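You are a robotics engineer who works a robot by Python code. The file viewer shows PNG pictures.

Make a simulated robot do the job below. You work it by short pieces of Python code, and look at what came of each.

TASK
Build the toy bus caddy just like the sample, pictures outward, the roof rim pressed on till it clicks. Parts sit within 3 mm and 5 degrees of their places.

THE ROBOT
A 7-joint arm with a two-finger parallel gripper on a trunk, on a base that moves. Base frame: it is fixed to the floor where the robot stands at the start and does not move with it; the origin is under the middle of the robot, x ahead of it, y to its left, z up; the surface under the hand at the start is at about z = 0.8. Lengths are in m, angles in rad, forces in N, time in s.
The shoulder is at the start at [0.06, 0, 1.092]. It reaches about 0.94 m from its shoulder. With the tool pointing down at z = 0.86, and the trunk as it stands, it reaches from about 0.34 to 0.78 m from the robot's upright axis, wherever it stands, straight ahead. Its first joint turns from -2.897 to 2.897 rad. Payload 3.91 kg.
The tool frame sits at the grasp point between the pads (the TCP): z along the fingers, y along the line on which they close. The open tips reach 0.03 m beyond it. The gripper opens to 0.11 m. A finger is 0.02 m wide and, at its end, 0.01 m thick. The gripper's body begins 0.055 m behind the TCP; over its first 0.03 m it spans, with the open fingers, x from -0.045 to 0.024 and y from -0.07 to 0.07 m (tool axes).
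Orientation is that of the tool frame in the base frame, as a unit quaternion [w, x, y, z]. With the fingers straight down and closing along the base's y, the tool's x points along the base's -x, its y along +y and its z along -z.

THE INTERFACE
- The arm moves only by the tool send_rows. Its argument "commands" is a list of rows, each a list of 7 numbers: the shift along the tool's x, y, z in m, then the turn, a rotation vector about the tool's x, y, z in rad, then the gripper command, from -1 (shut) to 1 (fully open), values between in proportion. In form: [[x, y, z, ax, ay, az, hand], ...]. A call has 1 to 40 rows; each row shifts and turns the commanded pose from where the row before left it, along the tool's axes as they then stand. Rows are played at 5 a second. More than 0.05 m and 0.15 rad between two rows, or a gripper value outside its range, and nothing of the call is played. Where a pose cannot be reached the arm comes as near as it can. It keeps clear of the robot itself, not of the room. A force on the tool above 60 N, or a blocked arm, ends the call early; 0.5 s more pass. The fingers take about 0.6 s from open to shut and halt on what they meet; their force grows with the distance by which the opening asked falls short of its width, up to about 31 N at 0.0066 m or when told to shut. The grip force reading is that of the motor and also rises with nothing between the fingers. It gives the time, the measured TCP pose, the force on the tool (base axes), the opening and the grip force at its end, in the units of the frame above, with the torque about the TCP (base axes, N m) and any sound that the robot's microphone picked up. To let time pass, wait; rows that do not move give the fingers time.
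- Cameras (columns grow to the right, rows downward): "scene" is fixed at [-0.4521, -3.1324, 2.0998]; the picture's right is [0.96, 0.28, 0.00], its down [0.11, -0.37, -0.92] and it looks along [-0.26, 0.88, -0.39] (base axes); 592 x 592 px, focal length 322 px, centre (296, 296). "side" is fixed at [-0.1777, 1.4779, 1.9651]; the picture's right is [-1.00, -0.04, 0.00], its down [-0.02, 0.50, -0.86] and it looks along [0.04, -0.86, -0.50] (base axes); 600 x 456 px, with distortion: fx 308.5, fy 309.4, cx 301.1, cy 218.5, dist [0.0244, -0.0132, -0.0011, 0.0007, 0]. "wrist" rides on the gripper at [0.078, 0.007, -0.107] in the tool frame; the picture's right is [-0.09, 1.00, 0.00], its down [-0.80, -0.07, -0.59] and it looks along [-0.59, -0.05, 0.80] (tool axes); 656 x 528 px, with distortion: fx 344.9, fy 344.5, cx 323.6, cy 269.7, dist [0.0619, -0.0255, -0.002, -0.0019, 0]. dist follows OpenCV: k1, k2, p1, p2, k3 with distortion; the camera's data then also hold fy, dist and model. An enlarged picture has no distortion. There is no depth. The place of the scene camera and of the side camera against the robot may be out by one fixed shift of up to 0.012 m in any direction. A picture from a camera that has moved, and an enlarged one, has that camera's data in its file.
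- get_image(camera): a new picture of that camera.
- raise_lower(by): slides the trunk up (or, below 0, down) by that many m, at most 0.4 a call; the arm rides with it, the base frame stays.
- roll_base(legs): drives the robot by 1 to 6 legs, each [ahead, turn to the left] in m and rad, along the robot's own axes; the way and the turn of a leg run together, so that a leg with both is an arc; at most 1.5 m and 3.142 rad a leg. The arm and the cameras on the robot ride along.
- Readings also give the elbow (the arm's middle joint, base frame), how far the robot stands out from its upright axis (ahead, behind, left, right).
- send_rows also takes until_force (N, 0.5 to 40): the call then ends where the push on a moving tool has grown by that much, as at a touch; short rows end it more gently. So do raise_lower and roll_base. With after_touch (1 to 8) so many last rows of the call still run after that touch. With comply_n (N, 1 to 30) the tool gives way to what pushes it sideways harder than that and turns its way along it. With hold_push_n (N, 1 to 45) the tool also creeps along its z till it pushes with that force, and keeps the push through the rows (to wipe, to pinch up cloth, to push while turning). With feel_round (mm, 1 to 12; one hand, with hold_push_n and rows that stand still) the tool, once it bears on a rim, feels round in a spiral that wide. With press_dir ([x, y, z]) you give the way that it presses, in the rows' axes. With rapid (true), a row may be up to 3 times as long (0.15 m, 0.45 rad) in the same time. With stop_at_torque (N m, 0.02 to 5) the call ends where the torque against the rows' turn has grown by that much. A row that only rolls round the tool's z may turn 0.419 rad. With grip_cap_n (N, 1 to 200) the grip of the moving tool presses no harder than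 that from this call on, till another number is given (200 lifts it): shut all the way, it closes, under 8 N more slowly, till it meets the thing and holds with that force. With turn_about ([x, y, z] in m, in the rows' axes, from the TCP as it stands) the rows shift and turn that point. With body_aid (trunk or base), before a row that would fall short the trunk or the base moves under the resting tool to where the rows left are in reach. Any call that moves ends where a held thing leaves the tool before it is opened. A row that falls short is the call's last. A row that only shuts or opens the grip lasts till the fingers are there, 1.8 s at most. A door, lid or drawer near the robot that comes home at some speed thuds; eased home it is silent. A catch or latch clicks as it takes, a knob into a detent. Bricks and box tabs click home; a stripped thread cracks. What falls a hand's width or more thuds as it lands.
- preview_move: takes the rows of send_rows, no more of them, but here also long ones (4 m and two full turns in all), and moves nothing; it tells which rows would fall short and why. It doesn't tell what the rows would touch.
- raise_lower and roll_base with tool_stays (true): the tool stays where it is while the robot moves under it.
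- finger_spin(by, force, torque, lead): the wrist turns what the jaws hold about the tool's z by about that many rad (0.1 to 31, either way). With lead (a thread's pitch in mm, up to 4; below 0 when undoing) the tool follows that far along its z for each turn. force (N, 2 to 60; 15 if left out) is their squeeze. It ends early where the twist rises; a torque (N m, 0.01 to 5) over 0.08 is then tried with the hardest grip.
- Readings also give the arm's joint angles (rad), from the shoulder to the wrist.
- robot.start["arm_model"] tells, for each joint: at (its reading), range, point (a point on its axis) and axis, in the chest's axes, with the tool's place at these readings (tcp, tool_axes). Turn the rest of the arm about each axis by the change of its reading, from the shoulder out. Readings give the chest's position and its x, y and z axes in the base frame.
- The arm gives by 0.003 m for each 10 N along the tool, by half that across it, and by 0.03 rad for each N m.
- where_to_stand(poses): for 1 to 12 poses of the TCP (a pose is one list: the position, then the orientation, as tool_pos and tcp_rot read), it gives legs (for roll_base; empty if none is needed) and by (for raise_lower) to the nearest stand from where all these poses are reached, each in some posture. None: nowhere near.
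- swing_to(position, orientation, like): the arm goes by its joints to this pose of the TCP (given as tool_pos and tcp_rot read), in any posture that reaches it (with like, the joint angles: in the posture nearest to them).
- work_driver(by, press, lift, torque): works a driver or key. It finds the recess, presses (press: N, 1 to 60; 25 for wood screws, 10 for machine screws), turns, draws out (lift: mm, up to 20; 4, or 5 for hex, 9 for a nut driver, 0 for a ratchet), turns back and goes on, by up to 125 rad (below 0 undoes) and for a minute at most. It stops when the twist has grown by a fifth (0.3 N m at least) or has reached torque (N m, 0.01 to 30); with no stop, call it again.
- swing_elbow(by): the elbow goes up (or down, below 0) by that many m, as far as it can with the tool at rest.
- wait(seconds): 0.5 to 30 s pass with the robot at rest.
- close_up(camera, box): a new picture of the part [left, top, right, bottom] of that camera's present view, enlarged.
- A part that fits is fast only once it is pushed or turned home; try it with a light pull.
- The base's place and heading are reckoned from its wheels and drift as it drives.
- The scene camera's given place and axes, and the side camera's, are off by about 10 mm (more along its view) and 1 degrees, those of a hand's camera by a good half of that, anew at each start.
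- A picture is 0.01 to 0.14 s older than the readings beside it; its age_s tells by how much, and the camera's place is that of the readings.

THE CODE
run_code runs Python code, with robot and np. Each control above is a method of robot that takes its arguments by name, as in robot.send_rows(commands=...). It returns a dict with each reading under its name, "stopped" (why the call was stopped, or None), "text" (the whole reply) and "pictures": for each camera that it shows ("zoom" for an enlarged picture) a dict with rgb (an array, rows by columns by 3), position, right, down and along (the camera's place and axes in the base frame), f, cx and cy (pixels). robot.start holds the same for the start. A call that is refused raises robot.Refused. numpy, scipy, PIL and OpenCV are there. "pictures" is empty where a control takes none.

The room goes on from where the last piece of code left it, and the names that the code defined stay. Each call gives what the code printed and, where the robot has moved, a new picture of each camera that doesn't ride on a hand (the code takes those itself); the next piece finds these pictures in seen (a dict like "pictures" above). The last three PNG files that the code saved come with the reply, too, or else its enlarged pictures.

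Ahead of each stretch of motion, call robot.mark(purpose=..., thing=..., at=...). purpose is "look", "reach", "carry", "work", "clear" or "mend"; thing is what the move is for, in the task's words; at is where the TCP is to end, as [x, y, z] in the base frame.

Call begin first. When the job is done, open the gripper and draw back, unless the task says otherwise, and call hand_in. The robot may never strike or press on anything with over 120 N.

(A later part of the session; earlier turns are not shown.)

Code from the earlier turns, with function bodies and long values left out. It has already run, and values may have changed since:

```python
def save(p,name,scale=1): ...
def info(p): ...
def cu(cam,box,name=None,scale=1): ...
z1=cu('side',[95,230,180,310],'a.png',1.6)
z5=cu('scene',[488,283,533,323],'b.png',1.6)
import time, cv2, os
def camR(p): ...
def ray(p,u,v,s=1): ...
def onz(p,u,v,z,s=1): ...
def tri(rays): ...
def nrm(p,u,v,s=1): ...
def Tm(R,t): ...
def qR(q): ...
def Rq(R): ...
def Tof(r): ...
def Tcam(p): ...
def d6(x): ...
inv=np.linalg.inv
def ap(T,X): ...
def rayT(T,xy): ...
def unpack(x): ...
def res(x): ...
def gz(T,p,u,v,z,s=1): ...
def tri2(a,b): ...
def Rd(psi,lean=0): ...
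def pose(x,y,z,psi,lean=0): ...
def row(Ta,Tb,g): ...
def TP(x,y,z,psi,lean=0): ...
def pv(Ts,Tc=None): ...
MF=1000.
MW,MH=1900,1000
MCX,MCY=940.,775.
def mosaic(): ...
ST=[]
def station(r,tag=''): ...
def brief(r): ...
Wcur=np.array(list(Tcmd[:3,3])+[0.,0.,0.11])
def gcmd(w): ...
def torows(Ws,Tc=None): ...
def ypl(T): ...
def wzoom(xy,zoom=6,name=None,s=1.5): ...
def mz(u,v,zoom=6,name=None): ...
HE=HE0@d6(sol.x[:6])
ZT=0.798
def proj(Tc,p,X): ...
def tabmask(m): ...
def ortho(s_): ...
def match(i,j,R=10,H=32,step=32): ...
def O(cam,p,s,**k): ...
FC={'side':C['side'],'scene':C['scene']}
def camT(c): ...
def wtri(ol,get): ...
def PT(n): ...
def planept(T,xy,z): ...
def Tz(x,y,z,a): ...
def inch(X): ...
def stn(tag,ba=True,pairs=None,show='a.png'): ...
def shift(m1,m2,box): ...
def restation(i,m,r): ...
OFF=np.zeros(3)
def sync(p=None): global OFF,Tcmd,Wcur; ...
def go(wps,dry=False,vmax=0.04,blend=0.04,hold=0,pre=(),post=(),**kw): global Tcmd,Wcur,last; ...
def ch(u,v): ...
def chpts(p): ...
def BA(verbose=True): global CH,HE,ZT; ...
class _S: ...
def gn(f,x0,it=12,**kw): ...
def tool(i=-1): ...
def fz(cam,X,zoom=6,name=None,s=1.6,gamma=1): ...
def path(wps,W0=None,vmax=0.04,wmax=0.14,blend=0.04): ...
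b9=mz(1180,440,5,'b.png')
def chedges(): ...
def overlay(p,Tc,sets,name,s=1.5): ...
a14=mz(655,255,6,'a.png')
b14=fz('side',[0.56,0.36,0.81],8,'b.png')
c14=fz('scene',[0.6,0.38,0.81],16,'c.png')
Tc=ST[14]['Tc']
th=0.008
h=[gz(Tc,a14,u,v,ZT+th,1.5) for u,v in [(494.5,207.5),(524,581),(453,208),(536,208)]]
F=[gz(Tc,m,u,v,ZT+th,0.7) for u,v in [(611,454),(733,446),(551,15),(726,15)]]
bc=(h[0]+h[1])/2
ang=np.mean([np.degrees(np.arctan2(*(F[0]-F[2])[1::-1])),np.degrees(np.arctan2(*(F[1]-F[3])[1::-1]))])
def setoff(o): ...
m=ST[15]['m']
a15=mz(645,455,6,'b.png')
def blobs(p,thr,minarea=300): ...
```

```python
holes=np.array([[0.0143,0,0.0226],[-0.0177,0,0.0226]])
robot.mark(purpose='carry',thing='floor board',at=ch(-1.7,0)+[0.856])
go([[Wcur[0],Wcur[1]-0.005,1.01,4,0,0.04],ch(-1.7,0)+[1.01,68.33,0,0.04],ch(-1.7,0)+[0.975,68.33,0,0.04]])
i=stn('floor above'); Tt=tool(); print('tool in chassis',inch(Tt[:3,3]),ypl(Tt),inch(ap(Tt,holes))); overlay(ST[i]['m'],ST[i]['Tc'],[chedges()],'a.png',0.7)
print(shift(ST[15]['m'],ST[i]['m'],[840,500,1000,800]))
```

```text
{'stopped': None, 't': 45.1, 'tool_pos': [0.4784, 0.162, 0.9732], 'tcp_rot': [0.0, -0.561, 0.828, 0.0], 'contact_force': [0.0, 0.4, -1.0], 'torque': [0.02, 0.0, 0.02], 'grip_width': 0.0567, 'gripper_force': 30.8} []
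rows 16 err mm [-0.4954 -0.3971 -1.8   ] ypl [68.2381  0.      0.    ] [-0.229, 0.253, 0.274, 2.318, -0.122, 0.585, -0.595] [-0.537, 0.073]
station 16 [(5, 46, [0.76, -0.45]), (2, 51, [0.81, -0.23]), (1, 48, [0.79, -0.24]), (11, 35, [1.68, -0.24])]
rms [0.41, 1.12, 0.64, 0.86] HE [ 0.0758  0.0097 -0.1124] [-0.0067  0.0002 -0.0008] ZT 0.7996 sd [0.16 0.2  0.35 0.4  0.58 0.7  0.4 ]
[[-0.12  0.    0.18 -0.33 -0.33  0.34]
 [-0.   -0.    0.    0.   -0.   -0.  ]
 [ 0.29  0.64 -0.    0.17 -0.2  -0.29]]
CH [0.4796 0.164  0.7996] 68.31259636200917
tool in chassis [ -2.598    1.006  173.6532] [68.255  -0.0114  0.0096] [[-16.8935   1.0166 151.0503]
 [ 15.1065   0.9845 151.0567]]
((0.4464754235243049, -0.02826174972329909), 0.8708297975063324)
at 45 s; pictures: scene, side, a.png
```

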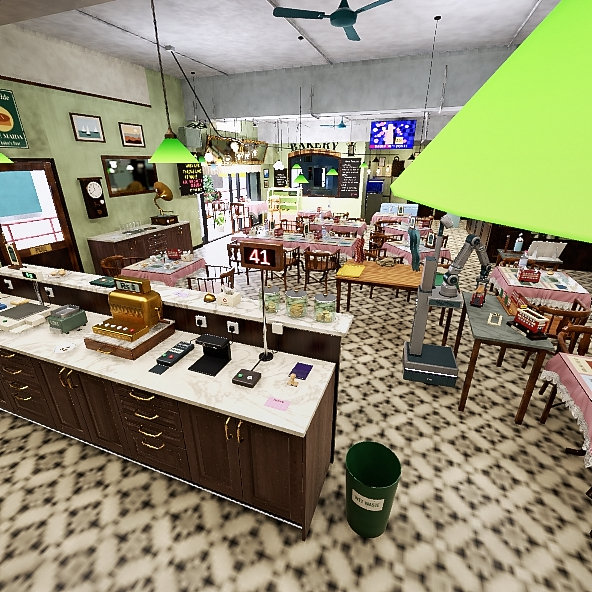

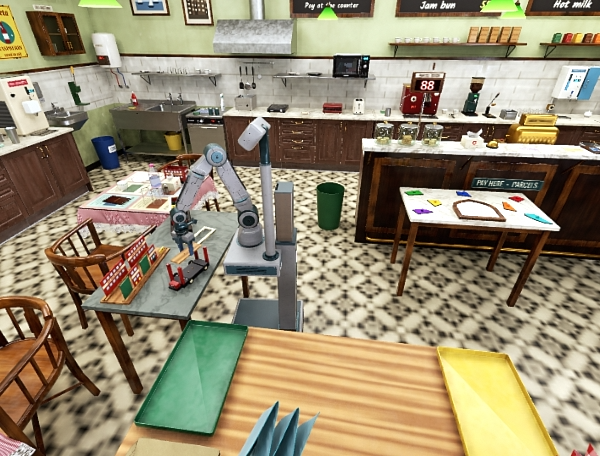

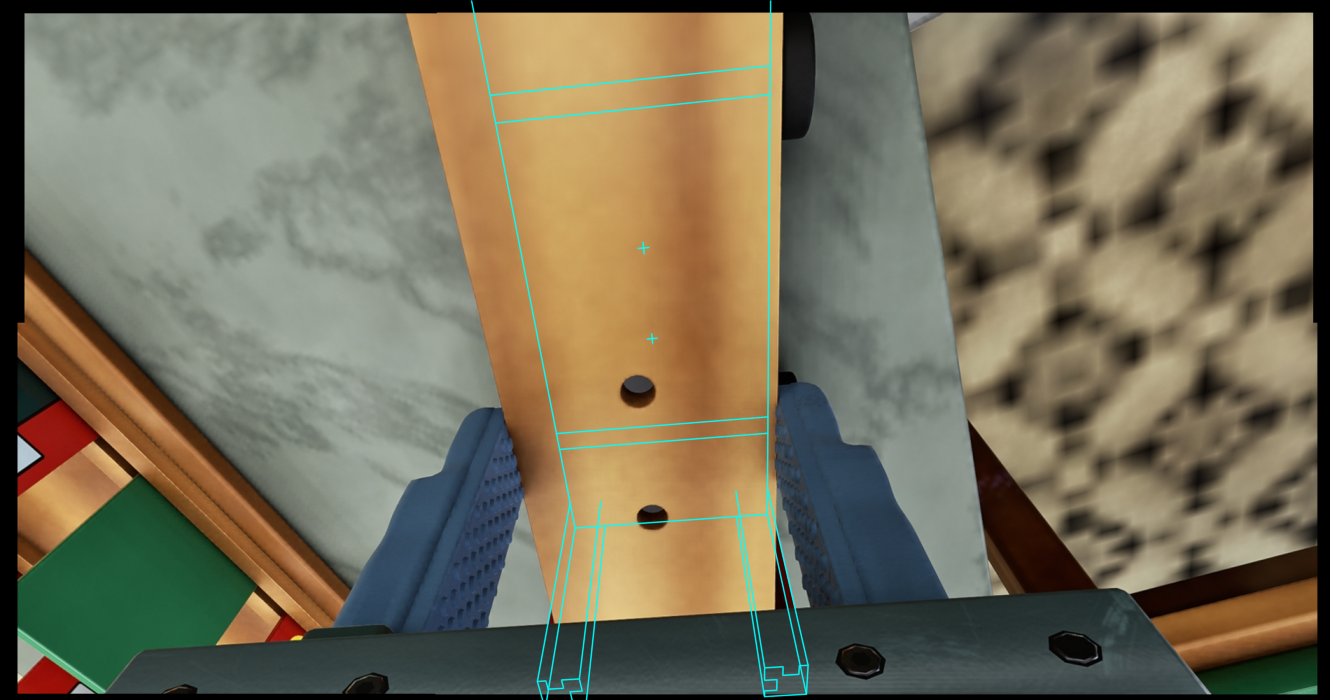

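```python
setoff([-0.7,-0.6,0.2])
go([ch(-1.7,0)+[0.870,68.33,0,0.04]],vmax=0.022)
i=stn('floor low'); Tt=tool(); print('tool in chassis',inch(Tt[:3,3]),ypl(Tt),inch(ap(Tt,holes))); overlay(ST[i]['m'],ST[i]['Tc'],[chedges()],'a.png',0.7)
```

```text
OFF mm [-0.7 -0.6  0.2]
{'stopped': None, 't': 47.1, 'tool_pos': [0.4792, 0.1624, 0.8687], 'tcp_rot': [0.0, -0.561, 0.828, 0.0], 'contact_force': [0.3, 0.5, -0.3], 'torque': [-0.01, 0.01, 0.01], 'grip_width': 0.0567, 'gripper_force': 30.2} []
rows 8 err mm [ 0.234  -0.0259 -1.3   ] ypl [68.2381  0.      0.    ] [-0.346, 0.527, 0.147, 2.347, -0.267, 0.279, -0.461] [-0.537, 0.073]
station 17 [(16, 26, [-0.33, 0.44]), (5, 19, [0.39, 0.09]), (2, 27, [0.37, 0.27]), (0, 25, [0.39, 0.32])]
rms [0.41, 1.12, 0.65, 0.88] HE [ 0.0758  0.0098 -0.1124] [-0.0068  0.     -0.0006] ZT 0.7995 sd [0.15 0.2  0.35 0.39 0.57 0.69 0.4 ]
[[-0.    0.   -0.   -0.   -0.    0.  ]
 [ 0.21  0.56  0.04  0.11 -0.1  -0.33]
 [ 0.78  0.37 -0.36  0.03 -2.19  0.29]]
CH [0.4797 0.164  0.7995] 68.29896887215305
tool in chassis [-2.4816  0.1793 69.5244] [68.2213 -0.1253  0.0017] [[-16.7321   0.198   46.8932]
 [ 15.2678   0.1546  46.9632]]
at 47 s; pictures: scene, side, a.png
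```

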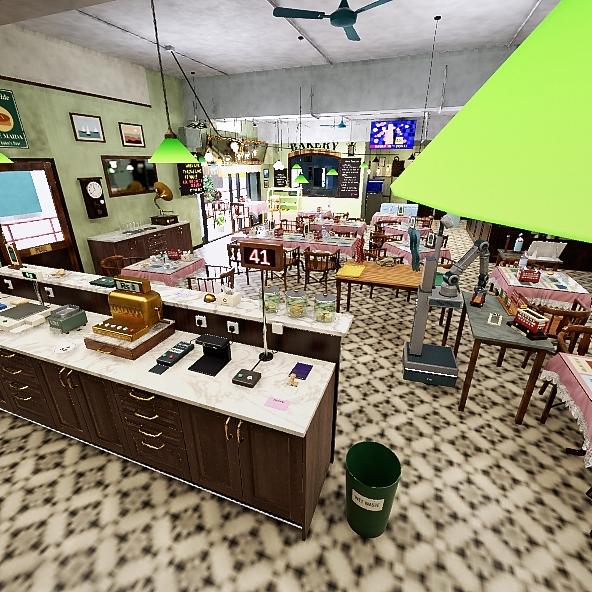

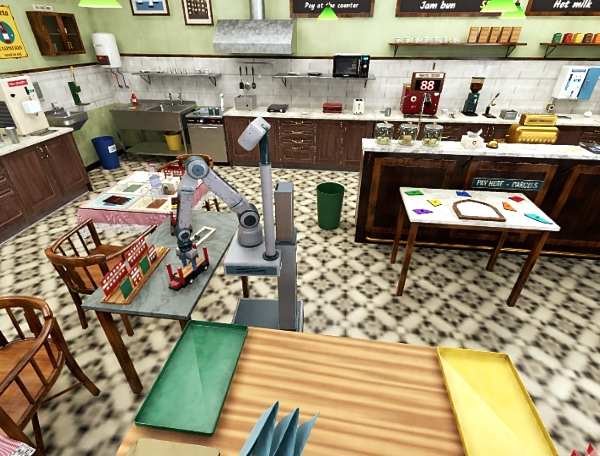

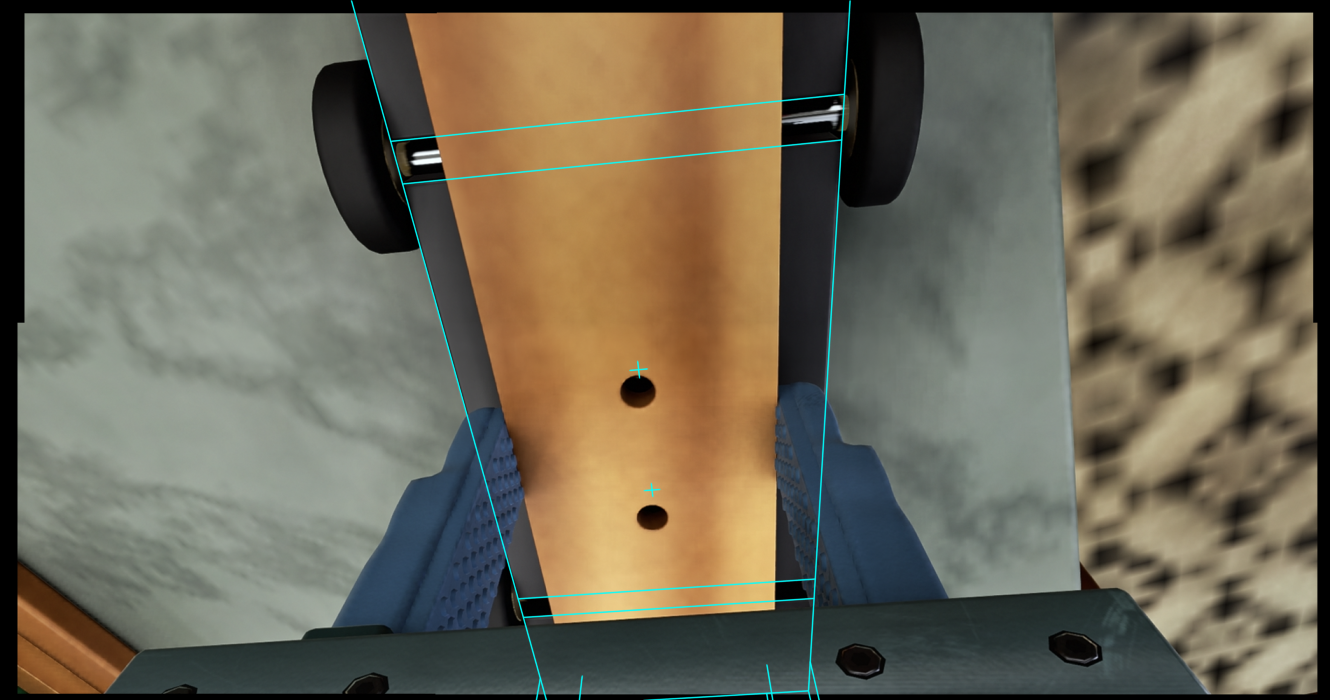

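```python
sync(Tt[:3,3])
go([ch(-1.75,0)+[0.865,68.35,0,0.04],ch(-1.75,0)+[0.8543,68.35,0,0.04]],vmax=0.005,hold=1,until_force=5)
i=stn('floor in'); Tt=tool(); print('tool in chassis',inch(Tt[:3,3]),ypl(Tt),inch(ap(Tt,holes))); overlay(ST[i]['m'],ST[i]['Tc'],[chedges()],'a.png',0.7)
```

```text
OFF mm [-1.0962 -1.2155 -0.7412]
t: 48.9
tool_pos: [0.4796, 0.1632, 0.8564]
tcp_rot: [0.0, -0.561, 0.828, 0.0]
contact_force: [-0.1, -0.3, 1.4]
torque: [0.0, 0.01, 0.05]
grip_width: 0.0567
gripper_force: 30.3
joint angles: [-0.367, 0.567, 0.126, 2.34, -0.279, 0.246, -0.449]
elbow: [0.3821, 0.0879, 1.3938]
joints allow a turn about the tool's z of: [4.887, -3.491]
trunk travel left (down, up): [-0.536, 0.074]
robot x, y, heading: 
{'stopped': "stopped in row 6: the force on the tool changed by as much as was asked; the commanded pose now lies on the row's line, as far along as the tool got", 't': 48.9, 'tool_pos': [0.4796, 0.1632, 0.8564], 'tcp_rot': [0.0, -0.561, 0.828, 0.0], 'contact_force': [-0.1, -0.3, 1.4], 'torque': [0.0, 0.01, 0.05], 'grip_width': 0.0567, 'gripper_force': 30.3} []
rows 6 err mm [0.5931 0.7761 2.1   ] ypl [68.2381  0.      0.    ] [-0.367, 0.567, 0.126, 2.34, -0.279, 0.246, -0.449] [-0.536, 0.074]
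station 18 [(17, 22, [0.19, -0.06]), (16, 19, [-0.09, 0.39]), (5, 14, [0.67, -0.1]), (2, 20, [0.7, 0.2])]
rms [0.41, 1.12, 0.66, 0.86] HE [ 0.0758  0.0098 -0.1124] [-0.0068  0.     -0.0006] ZT 0.7996 sd [0.15 0.2  0.35 0.38 0.56 0.68 0.4 ]
[[ 0.17  0.55 -0.02  0.01 -0.06 -0.3 ]
 [ 0.75  0.37 -0.42 -0.03 -2.16  0.31]
 [ 0.21 -0.06  0.57  0.25 -0.09 -0.08]]
CH [0.4797 0.1641 0.7996] 68.29649596410516
tool in chassis [-1.0361 -0.3258 56.2325] [68.2424 -0.0051  0.0145] [[-15.3341  -0.318   33.6312]
 [ 16.6659  -0.3482  33.6341]]
at 49 s; pictures: scene, side, a.png
```

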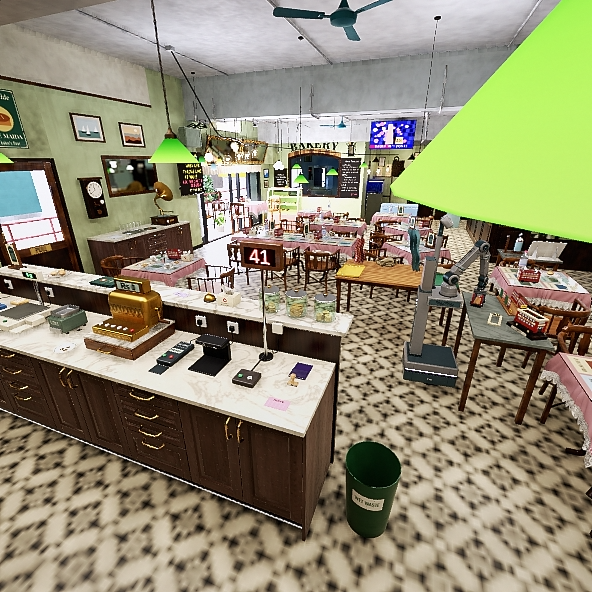

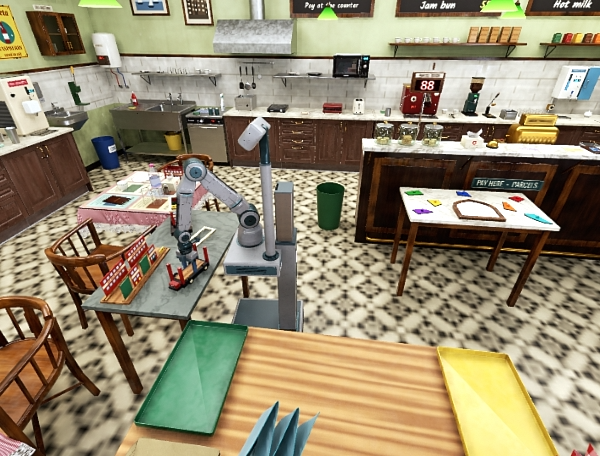

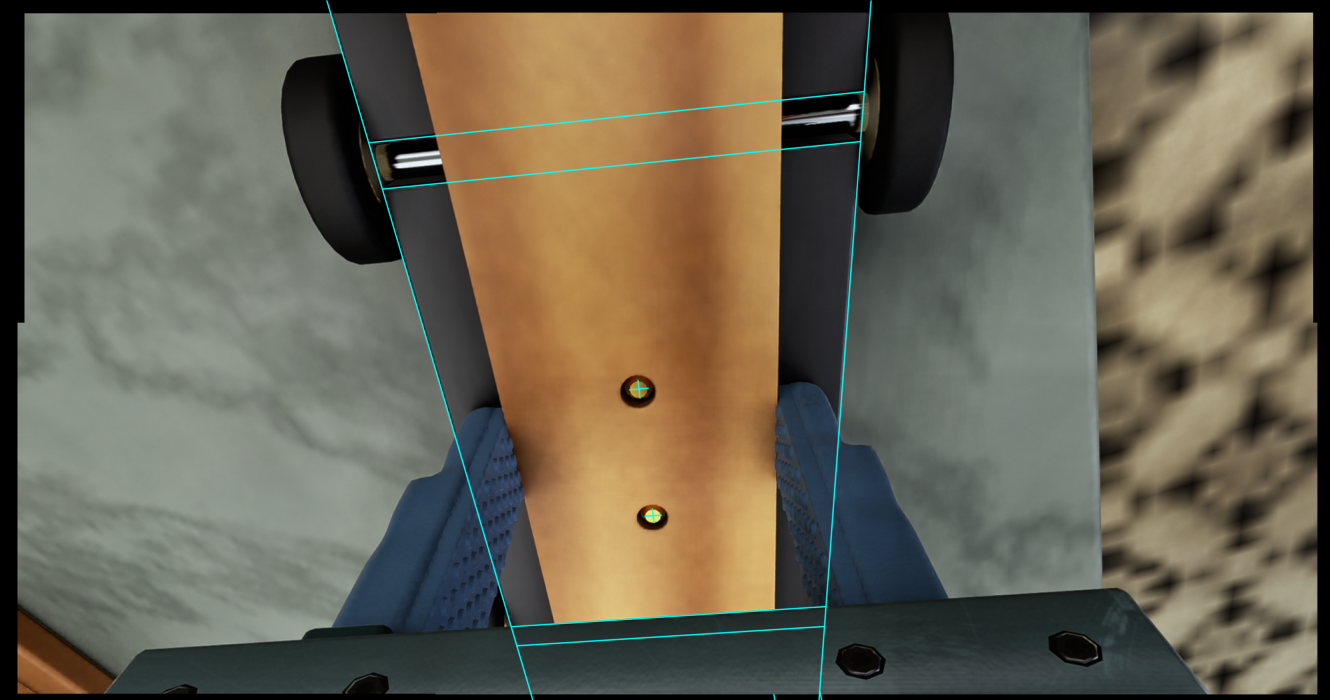

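```python
Wcur[3]=68.35; Wcur[4]=0; Tcmd=TP(*Wcur[:5]); Wcur[:3]=ch(-1.75,0)+[0.8556]; Tcmd=TP(*Wcur[:5]); setoff([-0.5,-0.4,0.0])
for k in ['sA1','sA2','sB1','d1a','d1b','fa','fb','d2a','d2b','ra','rb','sga','sgb']: print(k,PT(k))
robot.mark(purpose='clear',thing='floor board',at=ch(-1.7,0)+[0.90])
go([ch(-1.5,0)+[0.90,68.35,0,0.07]],pre=[0.068,0.07],vmax=0.03)
robot.mark(purpose='reach',thing='first side wall',at=[0.83,0.27,0.913])
go([ch(0,-3)+[1.01,69,0,0.06],[0.76,0.235,1.005,85,0,0.04],[0.827,0.245,0.972,87.7,0,0.036]])
stn('over sideA')
```

```text
OFF mm [-0.5 -0.4  0. ]
sA1 [0.8337 0.3728 0.9163]
sA2 [0.8263 0.1848 0.915 ]
sB1 [0.8253 0.1547 0.9151]
d1a [0.7287 0.3879 0.9079]
d1b [0.7266 0.3164 0.9074]
fa [0.7302 0.2957 0.9157]
fb [0.7286 0.227  0.915 ]
d2a [0.7228 0.2082 0.9074]
d2b [0.72   0.1375 0.9072]
ra [0.7242 0.1166 0.9151]
rb [0.722  0.0482 0.914 ]
sga [0.7159 0.0189 0.8403]
sgb [ 0.7146 -0.033   0.84  ]
{'stopped': None, 't': 50.8, 'tool_pos': [0.4776, 0.1622, 0.8991], 'tcp_rot': [0.0, -0.561, 0.828, 0.0], 'contact_force': [-0.1, 0.2, -0.7], 'torque': [-0.01, 0.0, -0.02], 'grip_width': 0.0707, 'gripper_force': 0.0} []
rows 7 err mm [-1.5029 -0.4772 -0.9   ] ypl [68.2381  0.      0.    ] [-0.302, 0.445, 0.195, 2.347, -0.237, 0.367, -0.489] [-0.536, 0.074]
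{'stopped': None, 't': 54.3, 'tool_pos': [0.8275, 0.245, 0.9706], 'tcp_rot': [-0.002, -0.692, 0.722, 0.001], 'contact_force': [-0.2, 0.1, -0.3], 'torque': [0.0, 0.01, 0.0], 'grip_width': 0.0368, 'gripper_force': 0.0} []
rows 15 err mm [ 0.5  0.  -1.4] ypl [87.569   0.0862 -0.2413] [-0.255, 1.126, 0.293, 0.709, -0.271, 1.337, -1.079] [-0.536, 0.074]
station 19 [(14, 5, [0.73, 0.96])]
rms [0.41, 1.12, 0.71, 0.85] HE [ 0.0759  0.0098 -0.1125] [-0.0068  0.0001 -0.0006] ZT 0.7996 sd [0.15 0.2  0.35 0.38 0.54 0.65 0.4 ]
[[ 0.7   0.38 -0.39 -0.03 -2.21  0.33]
 [ 0.15 -0.04  0.6   0.27 -0.12 -0.06]
 [ 0.58  0.32  0.02 -0.26  0.27 -0.23]]
CH [0.4796 0.1641 0.7996] 68.3003382168695
at 54 s; pictures: scene, side, a.png
```

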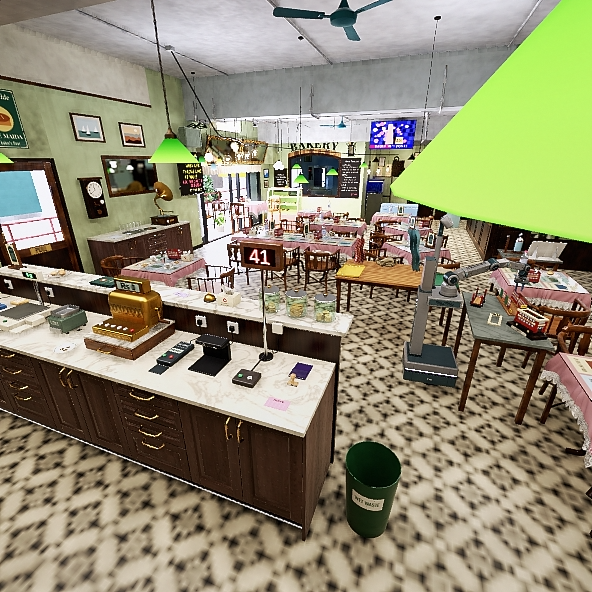

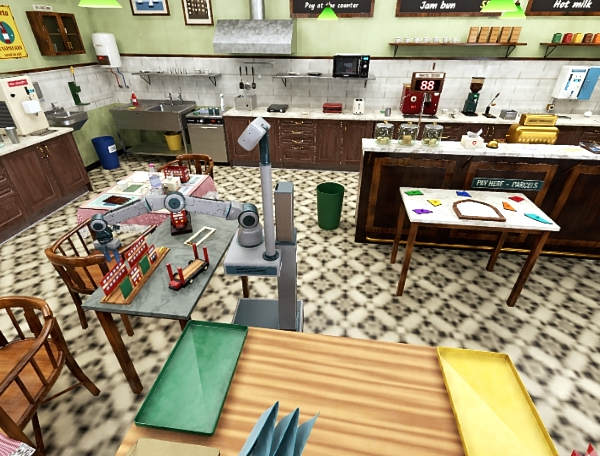

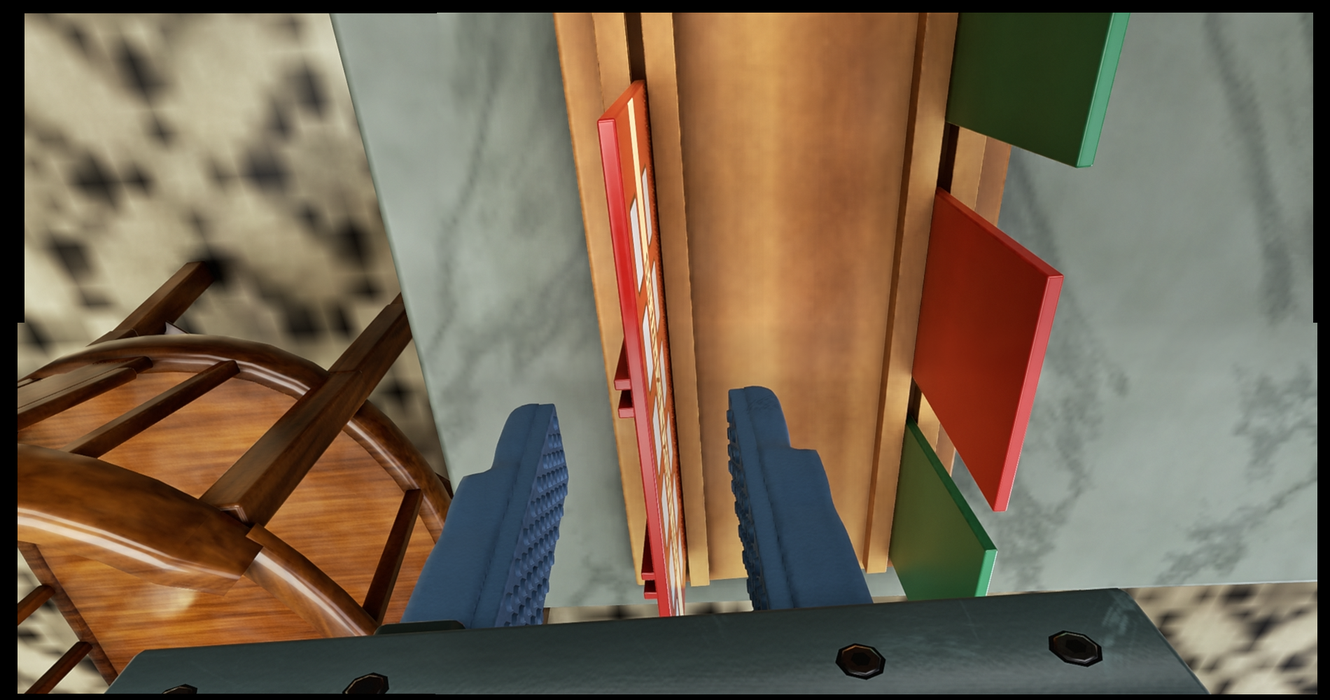

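```python
a19=mz(625,100,6,'a.png'); b19=mz(640,400,6,'b.png'); c19=mz(660,560,6,'c.png')
```

```text
at 54 s; pictures: a.png, b.png, c.png
```

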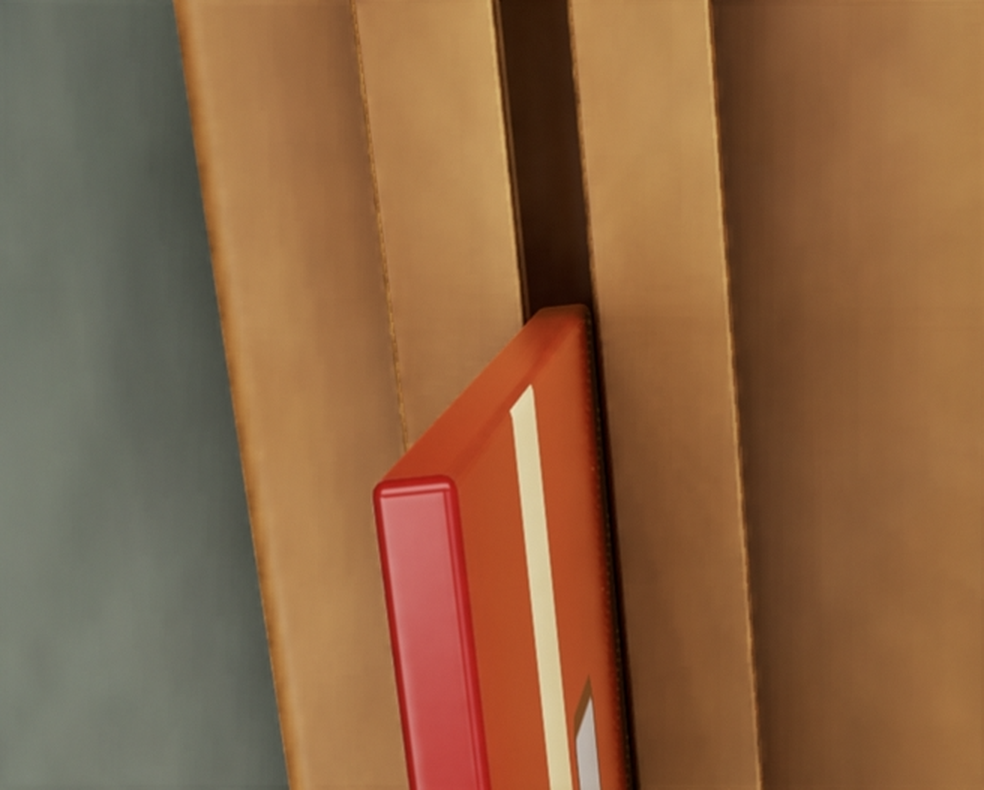

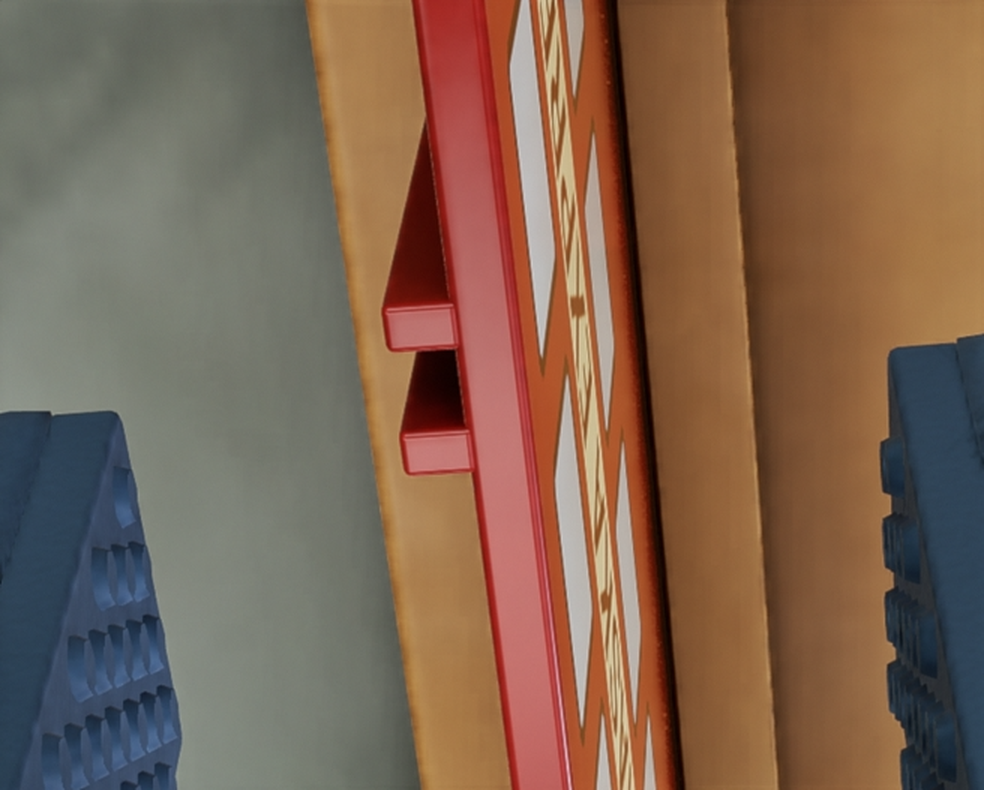

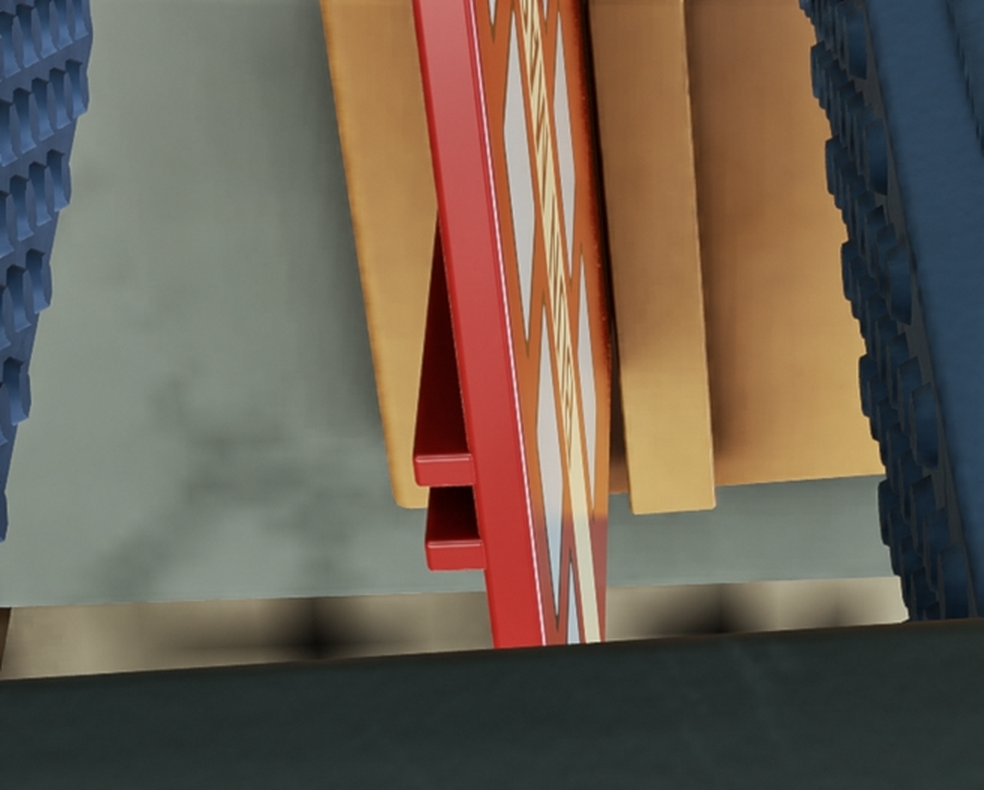

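```python
def crop(i,u,v,name,w=246,h=198,s=4):
    m=ST[i]['m']; l=int(np.clip(u/0.7-w/2,0,MW-w)); t=int(np.clip(v/0.7-h/2,0,MH-h))
    q=dict(rgb=cv2.resize(m['rgb'][t:t+h,l:l+w],(w*s,h*s),interpolation=cv2.INTER_CUBIC),f=MF*s,cx=(MCX-l)*s,cy=(MCY-t)*s); save(q,name); return q
k5=crop(5,130,550,'a.png'); d19=mz(1060,220,6,'b.png'); e19=mz(980,520,6,'c.png')
```

```text
at 54 s; pictures: a.png, b.png, c.png
```

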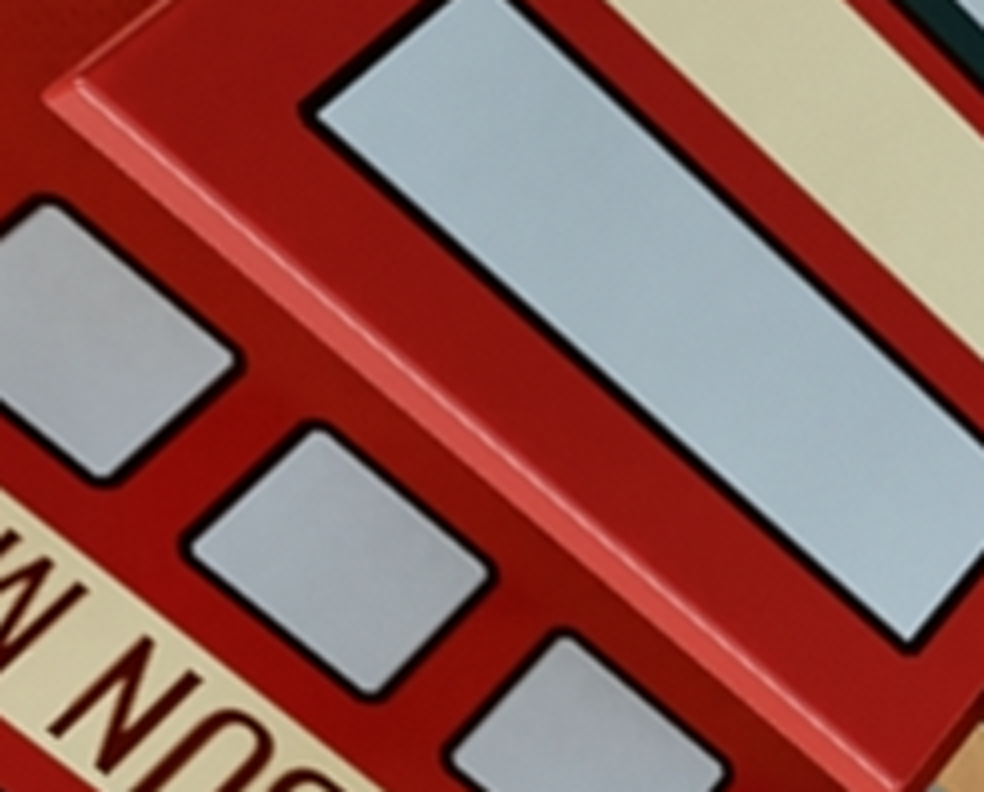

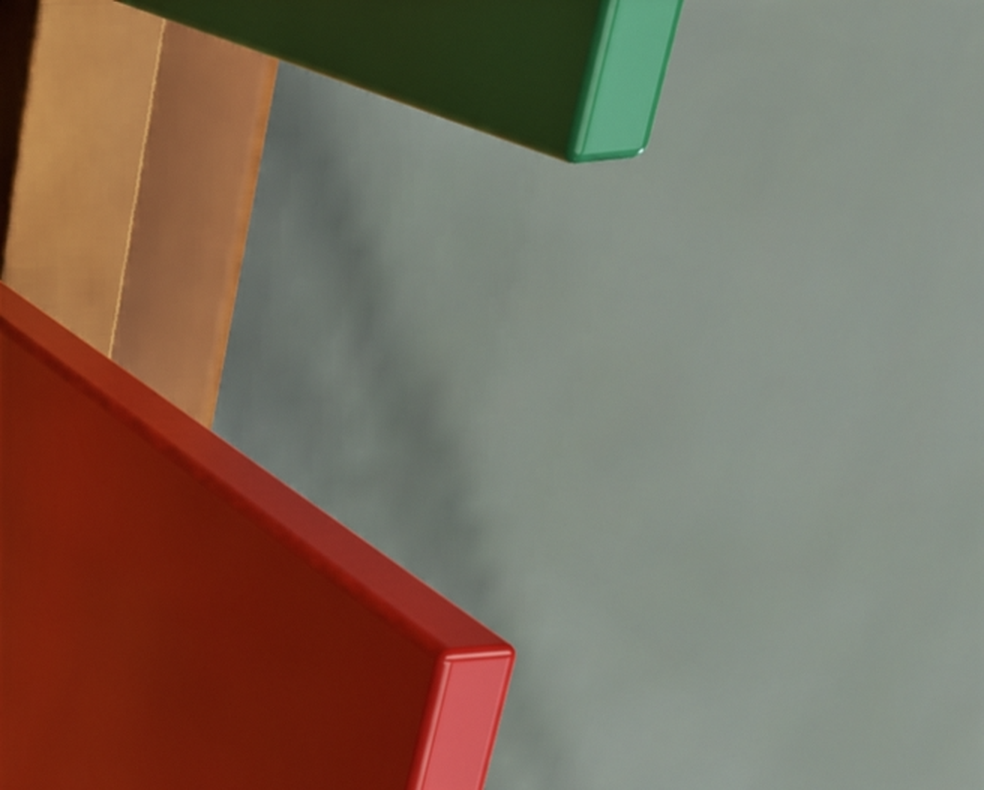

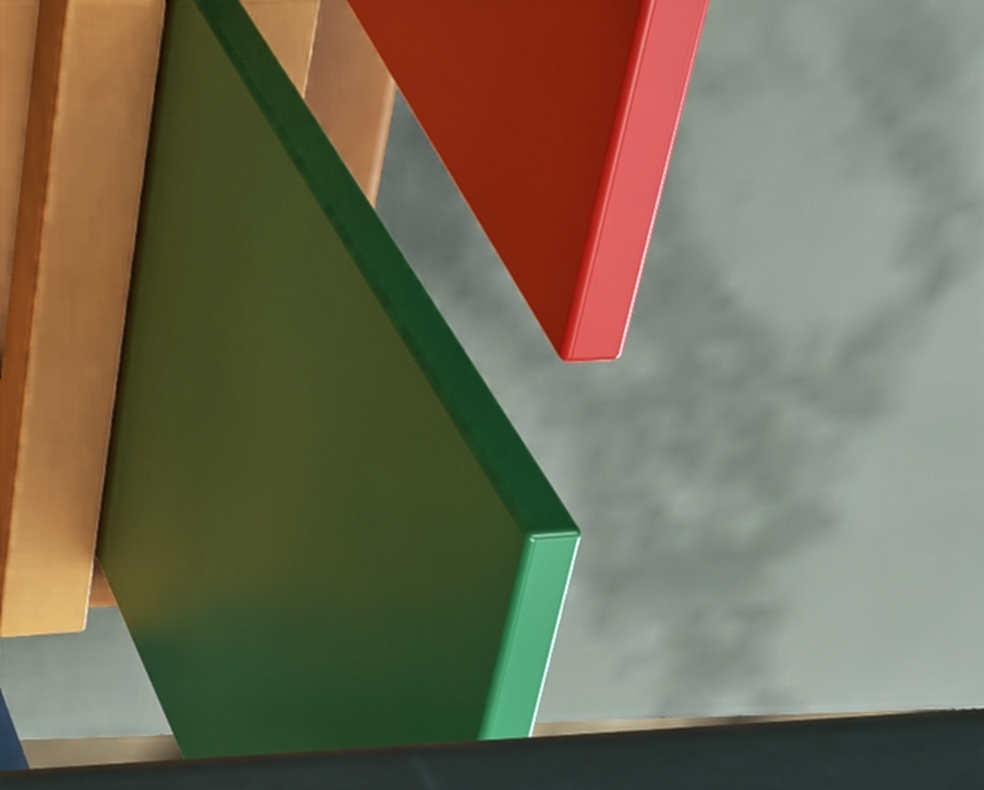

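```python
def TRI(*a): return tri([rayT(camT(c),nrm(p,u,v,s)) for c,p,u,v,s in a])
print('rb front',TRI((5,k5,77,77,1),(9,b9,590,491,1.5)),'rb back',TRI((5,k5,42,97,1),(9,b9,549,525,1.5)))
print('sA2',TRI((19,a19,373,484,1.5),('side',z1,338,254,1.6)),TRI((19,a19,415,481,1.5),('scene',z5,670,317,1.6)))
print('fb',TRI((19,d19,477,650,1.5),('side',z1,467,304,1.6)),TRI((19,d19,477,650,1.5),('scene',z5,396,263,1.6)))
print('d2a',TRI((19,d19,608,160,1.5),('side',z1,496,294,1.6)),TRI((19,d19,608,160,1.5),('scene',z5,390,292,1.6)))
Tc=ST[19]['Tc']
for ztop in (0.9125,0.9135):
    G=lambda p,u,v,z=ztop: gz(Tc,p,u,v,z,1.5)
    e0=(G(a19,373,484)+G(a19,457,478))/2; e1=(G(c19,493,640)+G(c19,546,638))/2; an=np.degrees(np.arctan2(*(e1-e0)[1::-1])); Tp=Tz(*e0,an); print(ztop,e0,an)
    for n,(p,u,v) in dict(e=(a19,373,484),r1=(b19,382,308),r2=(b19,388,352),r3=(b19,399,433),r4=(b19,405,475),r5=(c19,413,457),r6=(c19,417,486),r7=(c19,424,543),r8=(c19,428,570)).items(): print(n,(ap(inv(Tp),G(p,u,v))*1000).round(2),end=' ')
    print(); print('slot',[(ap(inv(Tp),G(a19,u,v,0.8155))*1000).round(2) for u,v in [(510,200),(587,200)]],'bottom',(ap(inv(Tp),G(a19,563,305,0.8076))*1000).round(2))
    print('front',G(d19,440,655),G(d19,517,647),G(e19,561,362),G(e19,621,360),'div',G(d19,568,163,ztop-.008),G(d19,647,156,ztop-.008),G(e19,526,536,ztop-.008),G(e19,581,532,ztop-.008))
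```

```text
rb front (array([0.7197, 0.0486, 0.9158]), [0.1, 0.1]) rb back (array([0.7235, 0.0487, 0.9155]), [0.0, 0.0])
sA2 (array([0.8287, 0.184 , 0.9138]), [0.2, 0.2]) (array([0.8268, 0.184 , 0.9162]), [0.1, 0.1])
fb (array([0.7282, 0.2283, 0.9157]), [0.4, 0.4]) (array([0.7287, 0.2285, 0.915 ]), [0.5, 0.5])
d2a (array([0.7228, 0.208 , 0.9073]), [0.2, 0.2]) (array([0.7227, 0.2079, 0.9075]), [0.0, 0.0])
0.9125 [0.827  0.1844 0.9125] 87.95865515521244
e [-0.06 -1.97  0.  ] r1 [57.92 -6.07  0.  ] r2 [60.71 -6.08  0.  ] r3 [65.97 -6.1   0.  ] r4 [68.77 -6.09  0.  ] r5 [122.89  -6.02   0.  ] r6 [125.59  -6.03   0.  ] r7 [131.   -6.1   0. ] r8 [133.63  -6.08   0.  ] 
slot [array([ -7.27,   2.25, -97.  ]), array([ -6.77,   7.61, -97.  ])] bottom [  -0.38    5.07 -104.9 ]
front [0.7288 0.2297 0.9125] [0.7248 0.2298 0.9125] [0.7311 0.2974 0.9125] [0.7272 0.2977 0.9125] div [0.7232 0.2084 0.9045] [0.7193 0.2086 0.9045] [0.7274 0.3187 0.9045] [0.7235 0.3189 0.9045]
0.9135 [0.827  0.1843 0.9135] 87.95865515521244
e [-0.06 -1.96  0.  ] r1 [57.58 -6.03  0.  ] r2 [60.35 -6.04  0.  ] r3 [65.58 -6.06  0.  ] r4 [68.36 -6.06  0.  ] r5 [122.17  -5.99   0.  ] r6 [124.85  -5.99   0.  ] r7 [130.24  -6.06   0.  ] r8 [132.85  -6.05   0.  ] 
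slot [array([ -7.18,   2.18, -98.  ]), array([ -6.68,   7.54, -98.  ])] bottom [  -0.29    5.01 -105.9 ]
front [0.7293 0.2293 0.9135] [0.7254 0.2294 0.9135] [0.7316 0.2966 0.9135] [0.7277 0.297  0.9135] div [0.7237 0.2082 0.9055] [0.7198 0.2084 0.9055] [0.7278 0.3179 0.9055] [0.724  0.318  0.9055]
at 54 s; pictures: none, as the robot has not moved
```

```python
sync((tool()[:3,3]+Wcur[:3])/2)
go([[0.8252,0.266,0.95,87.96,0,0.034],[0.8250,0.2701,0.9135,87.96,0,0.03]],post=[0.016,0.006,0,0,0],vmax=0.03)
stn('grip sideA'); print(tool()[:3,3],ypl(tool()))
```

```text
OFF mm [-0.4211 -0.6811 -0.7106]
{'stopped': None, 't': 57.4, 'tool_pos': [0.8261, 0.2706, 0.9144], 'tcp_rot': [-0.002, -0.695, 0.719, 0.001], 'contact_force': [1.3, -0.2, -0.3], 'torque': [-0.03, -0.02, -0.01], 'grip_width': 0.0033, 'gripper_force': 31.0} ['mean force: [0.02, 0.17, 0.11]']
rows 11 err mm [1.1 0.5 0.9] ypl [88.055   0.0851 -0.2417] [-0.3, 1.225, 0.283, 0.663, -0.278, 1.281, -1.054] [-0.536, 0.074]
station 20 [(19, 9, [0.7, -0.18])]
rms [0.41, 1.12, 0.73, 0.85] HE [ 0.0759  0.0098 -0.1125] [-0.0068  0.0001 -0.0006] ZT 0.7995 sd [0.15 0.2  0.35 0.38 0.53 0.63 0.4 ]
[[ 0.12 -0.04  0.61  0.27 -0.13 -0.05]
 [ 0.56  0.09 -0.27  0.    0.26 -0.51]
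 [ 0.21  0.58  0.47 -0.28  0.07  0.09]]
CH [0.4796 0.1642 0.7995] 68.29987025600845
[0.8255 0.2704 0.9139] [88.0499  0.0892 -0.2579]
at 57 s; pictures: scene, side, a.png
```

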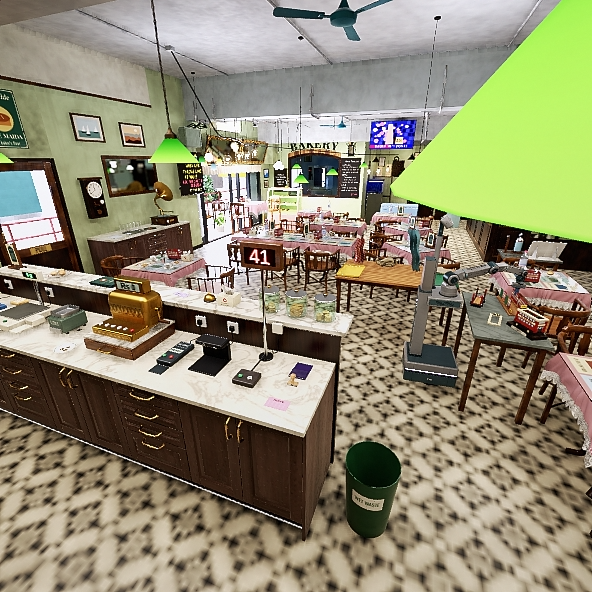

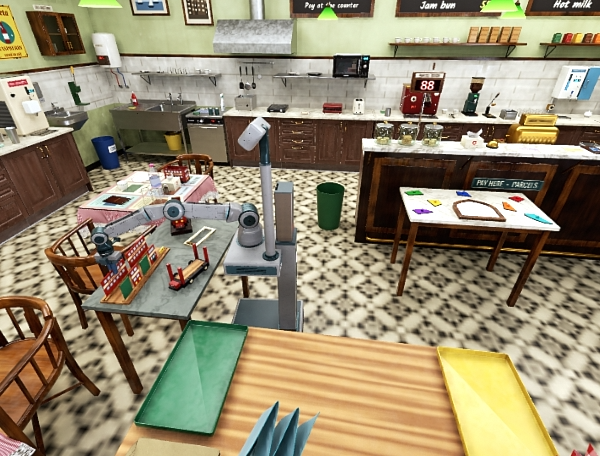

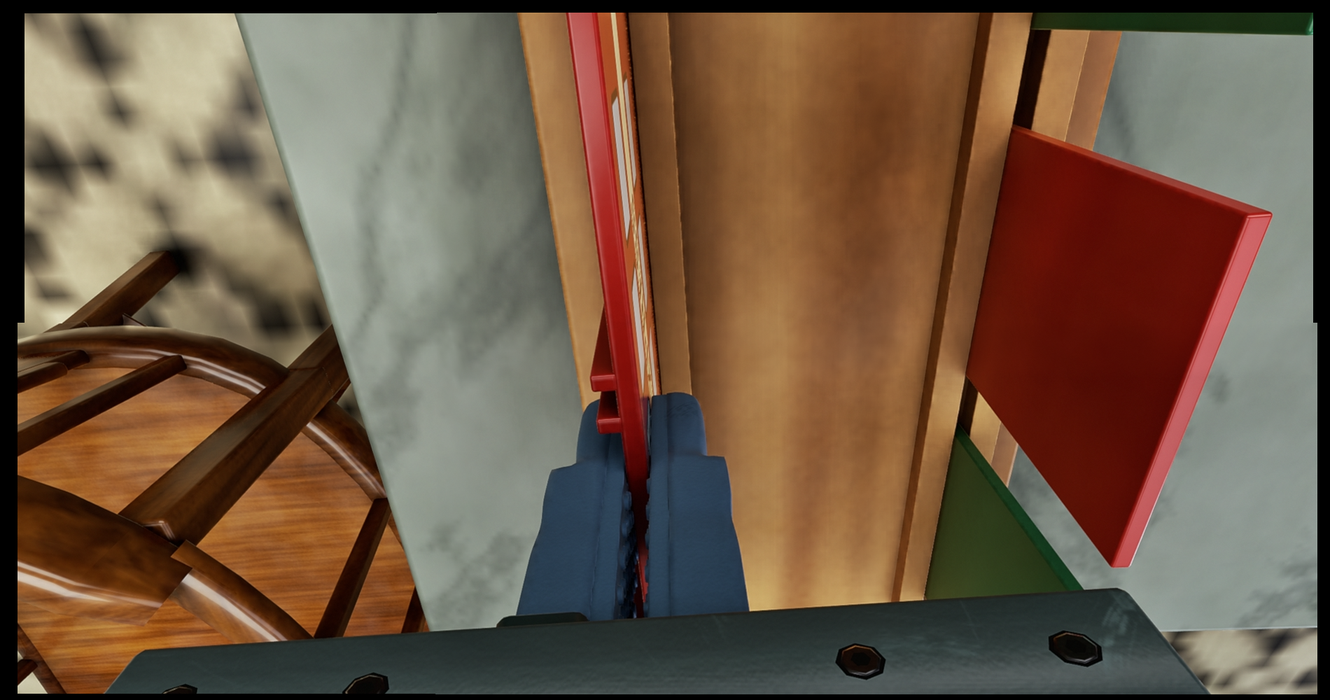

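```python
a20=mz(625,370,6,'b.png')
m=ST[20]['m']
for k in ['sA1','sA2','sB1','d1a','d1b','fa','fb','d2a','d2b','ra','rb','sga','sgb']: pass
O(19,d19,1.5,fb_b=(440,655),fb_f=(517,647)); O(19,e19,1.5,fa_b=(561,362),fa_f=(621,360))
O(20,m,0.7,fb_b=(1247,216),fb_f=(1272,213),fa_b=(1113,568),fa_f=(1130,567))
robot.mark(purpose='carry',thing='first side wall',at=ch(-7.7,38.5)+[0.929])
x,y=Wcur[:2]
go([[x,y,0.96,87.96,0,0],[x-0.04,y-0.01,1.075,87,0,0],ch(-7.7,38.5)+[1.075,68.3,0,0],ch(-7.7,38.5)+[1.046,68.3,0,0]],hold=1)
i=stn('sideA above'); Tt=tool(); print('tool in chassis',inch(Tt[:3,3]),ypl(Tt)); overlay(ST[i]['m'],ST[i]['Tc'],[chedges()],'a.png',0.7)
a21=mz(625,370,6,'c.png')
```

```text
{'stopped': None, 't': 61.3, 'tool_pos': [0.4409, 0.1715, 1.0458], 'tcp_rot': [-0.002, -0.56, 0.828, 0.001], 'contact_force': [0.1, -0.4, -1.2], 'torque': [0.02, -0.02, 0.01], 'grip_width': 0.0033, 'gripper_force': 31.2} []
rows 18 err mm [-0.1169  0.2486 -0.2   ] ypl [68.143   0.1257 -0.2234] [-0.208, 0.035, 0.353, 2.318, -0.016, 0.798, -0.621] [-0.536, 0.074]
station 21 [(5, 61, [-0.17, -1.22]), (16, 59, [-0.87, -0.75]), (2, 69, [-0.11, -0.93]), (11, 41, [0.95, -1.02])]
rms [0.41, 1.1, 0.71, 0.9] HE [ 0.0759  0.0098 -0.1125] [-0.0066  0.0002 -0.0007] ZT 0.7995 sd [0.15 0.2  0.35 0.37 0.52 0.61 0.4 ]
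[[ 0.56  0.11 -0.3   0.17  0.07 -0.72]
 [ 0.14  0.54  0.41 -0.58  0.22  0.31]
 [-0.3  -0.02  0.25  0.35  0.6  -4.14]]
CH [0.4796 0.1641 0.7995] 68.3032237529173
tool in chassis [ -7.1769  38.6897 246.0173] [68.38    0.1591 -0.2037]
at 61 s; pictures: scene, side, b.png, a.png, c.png
```

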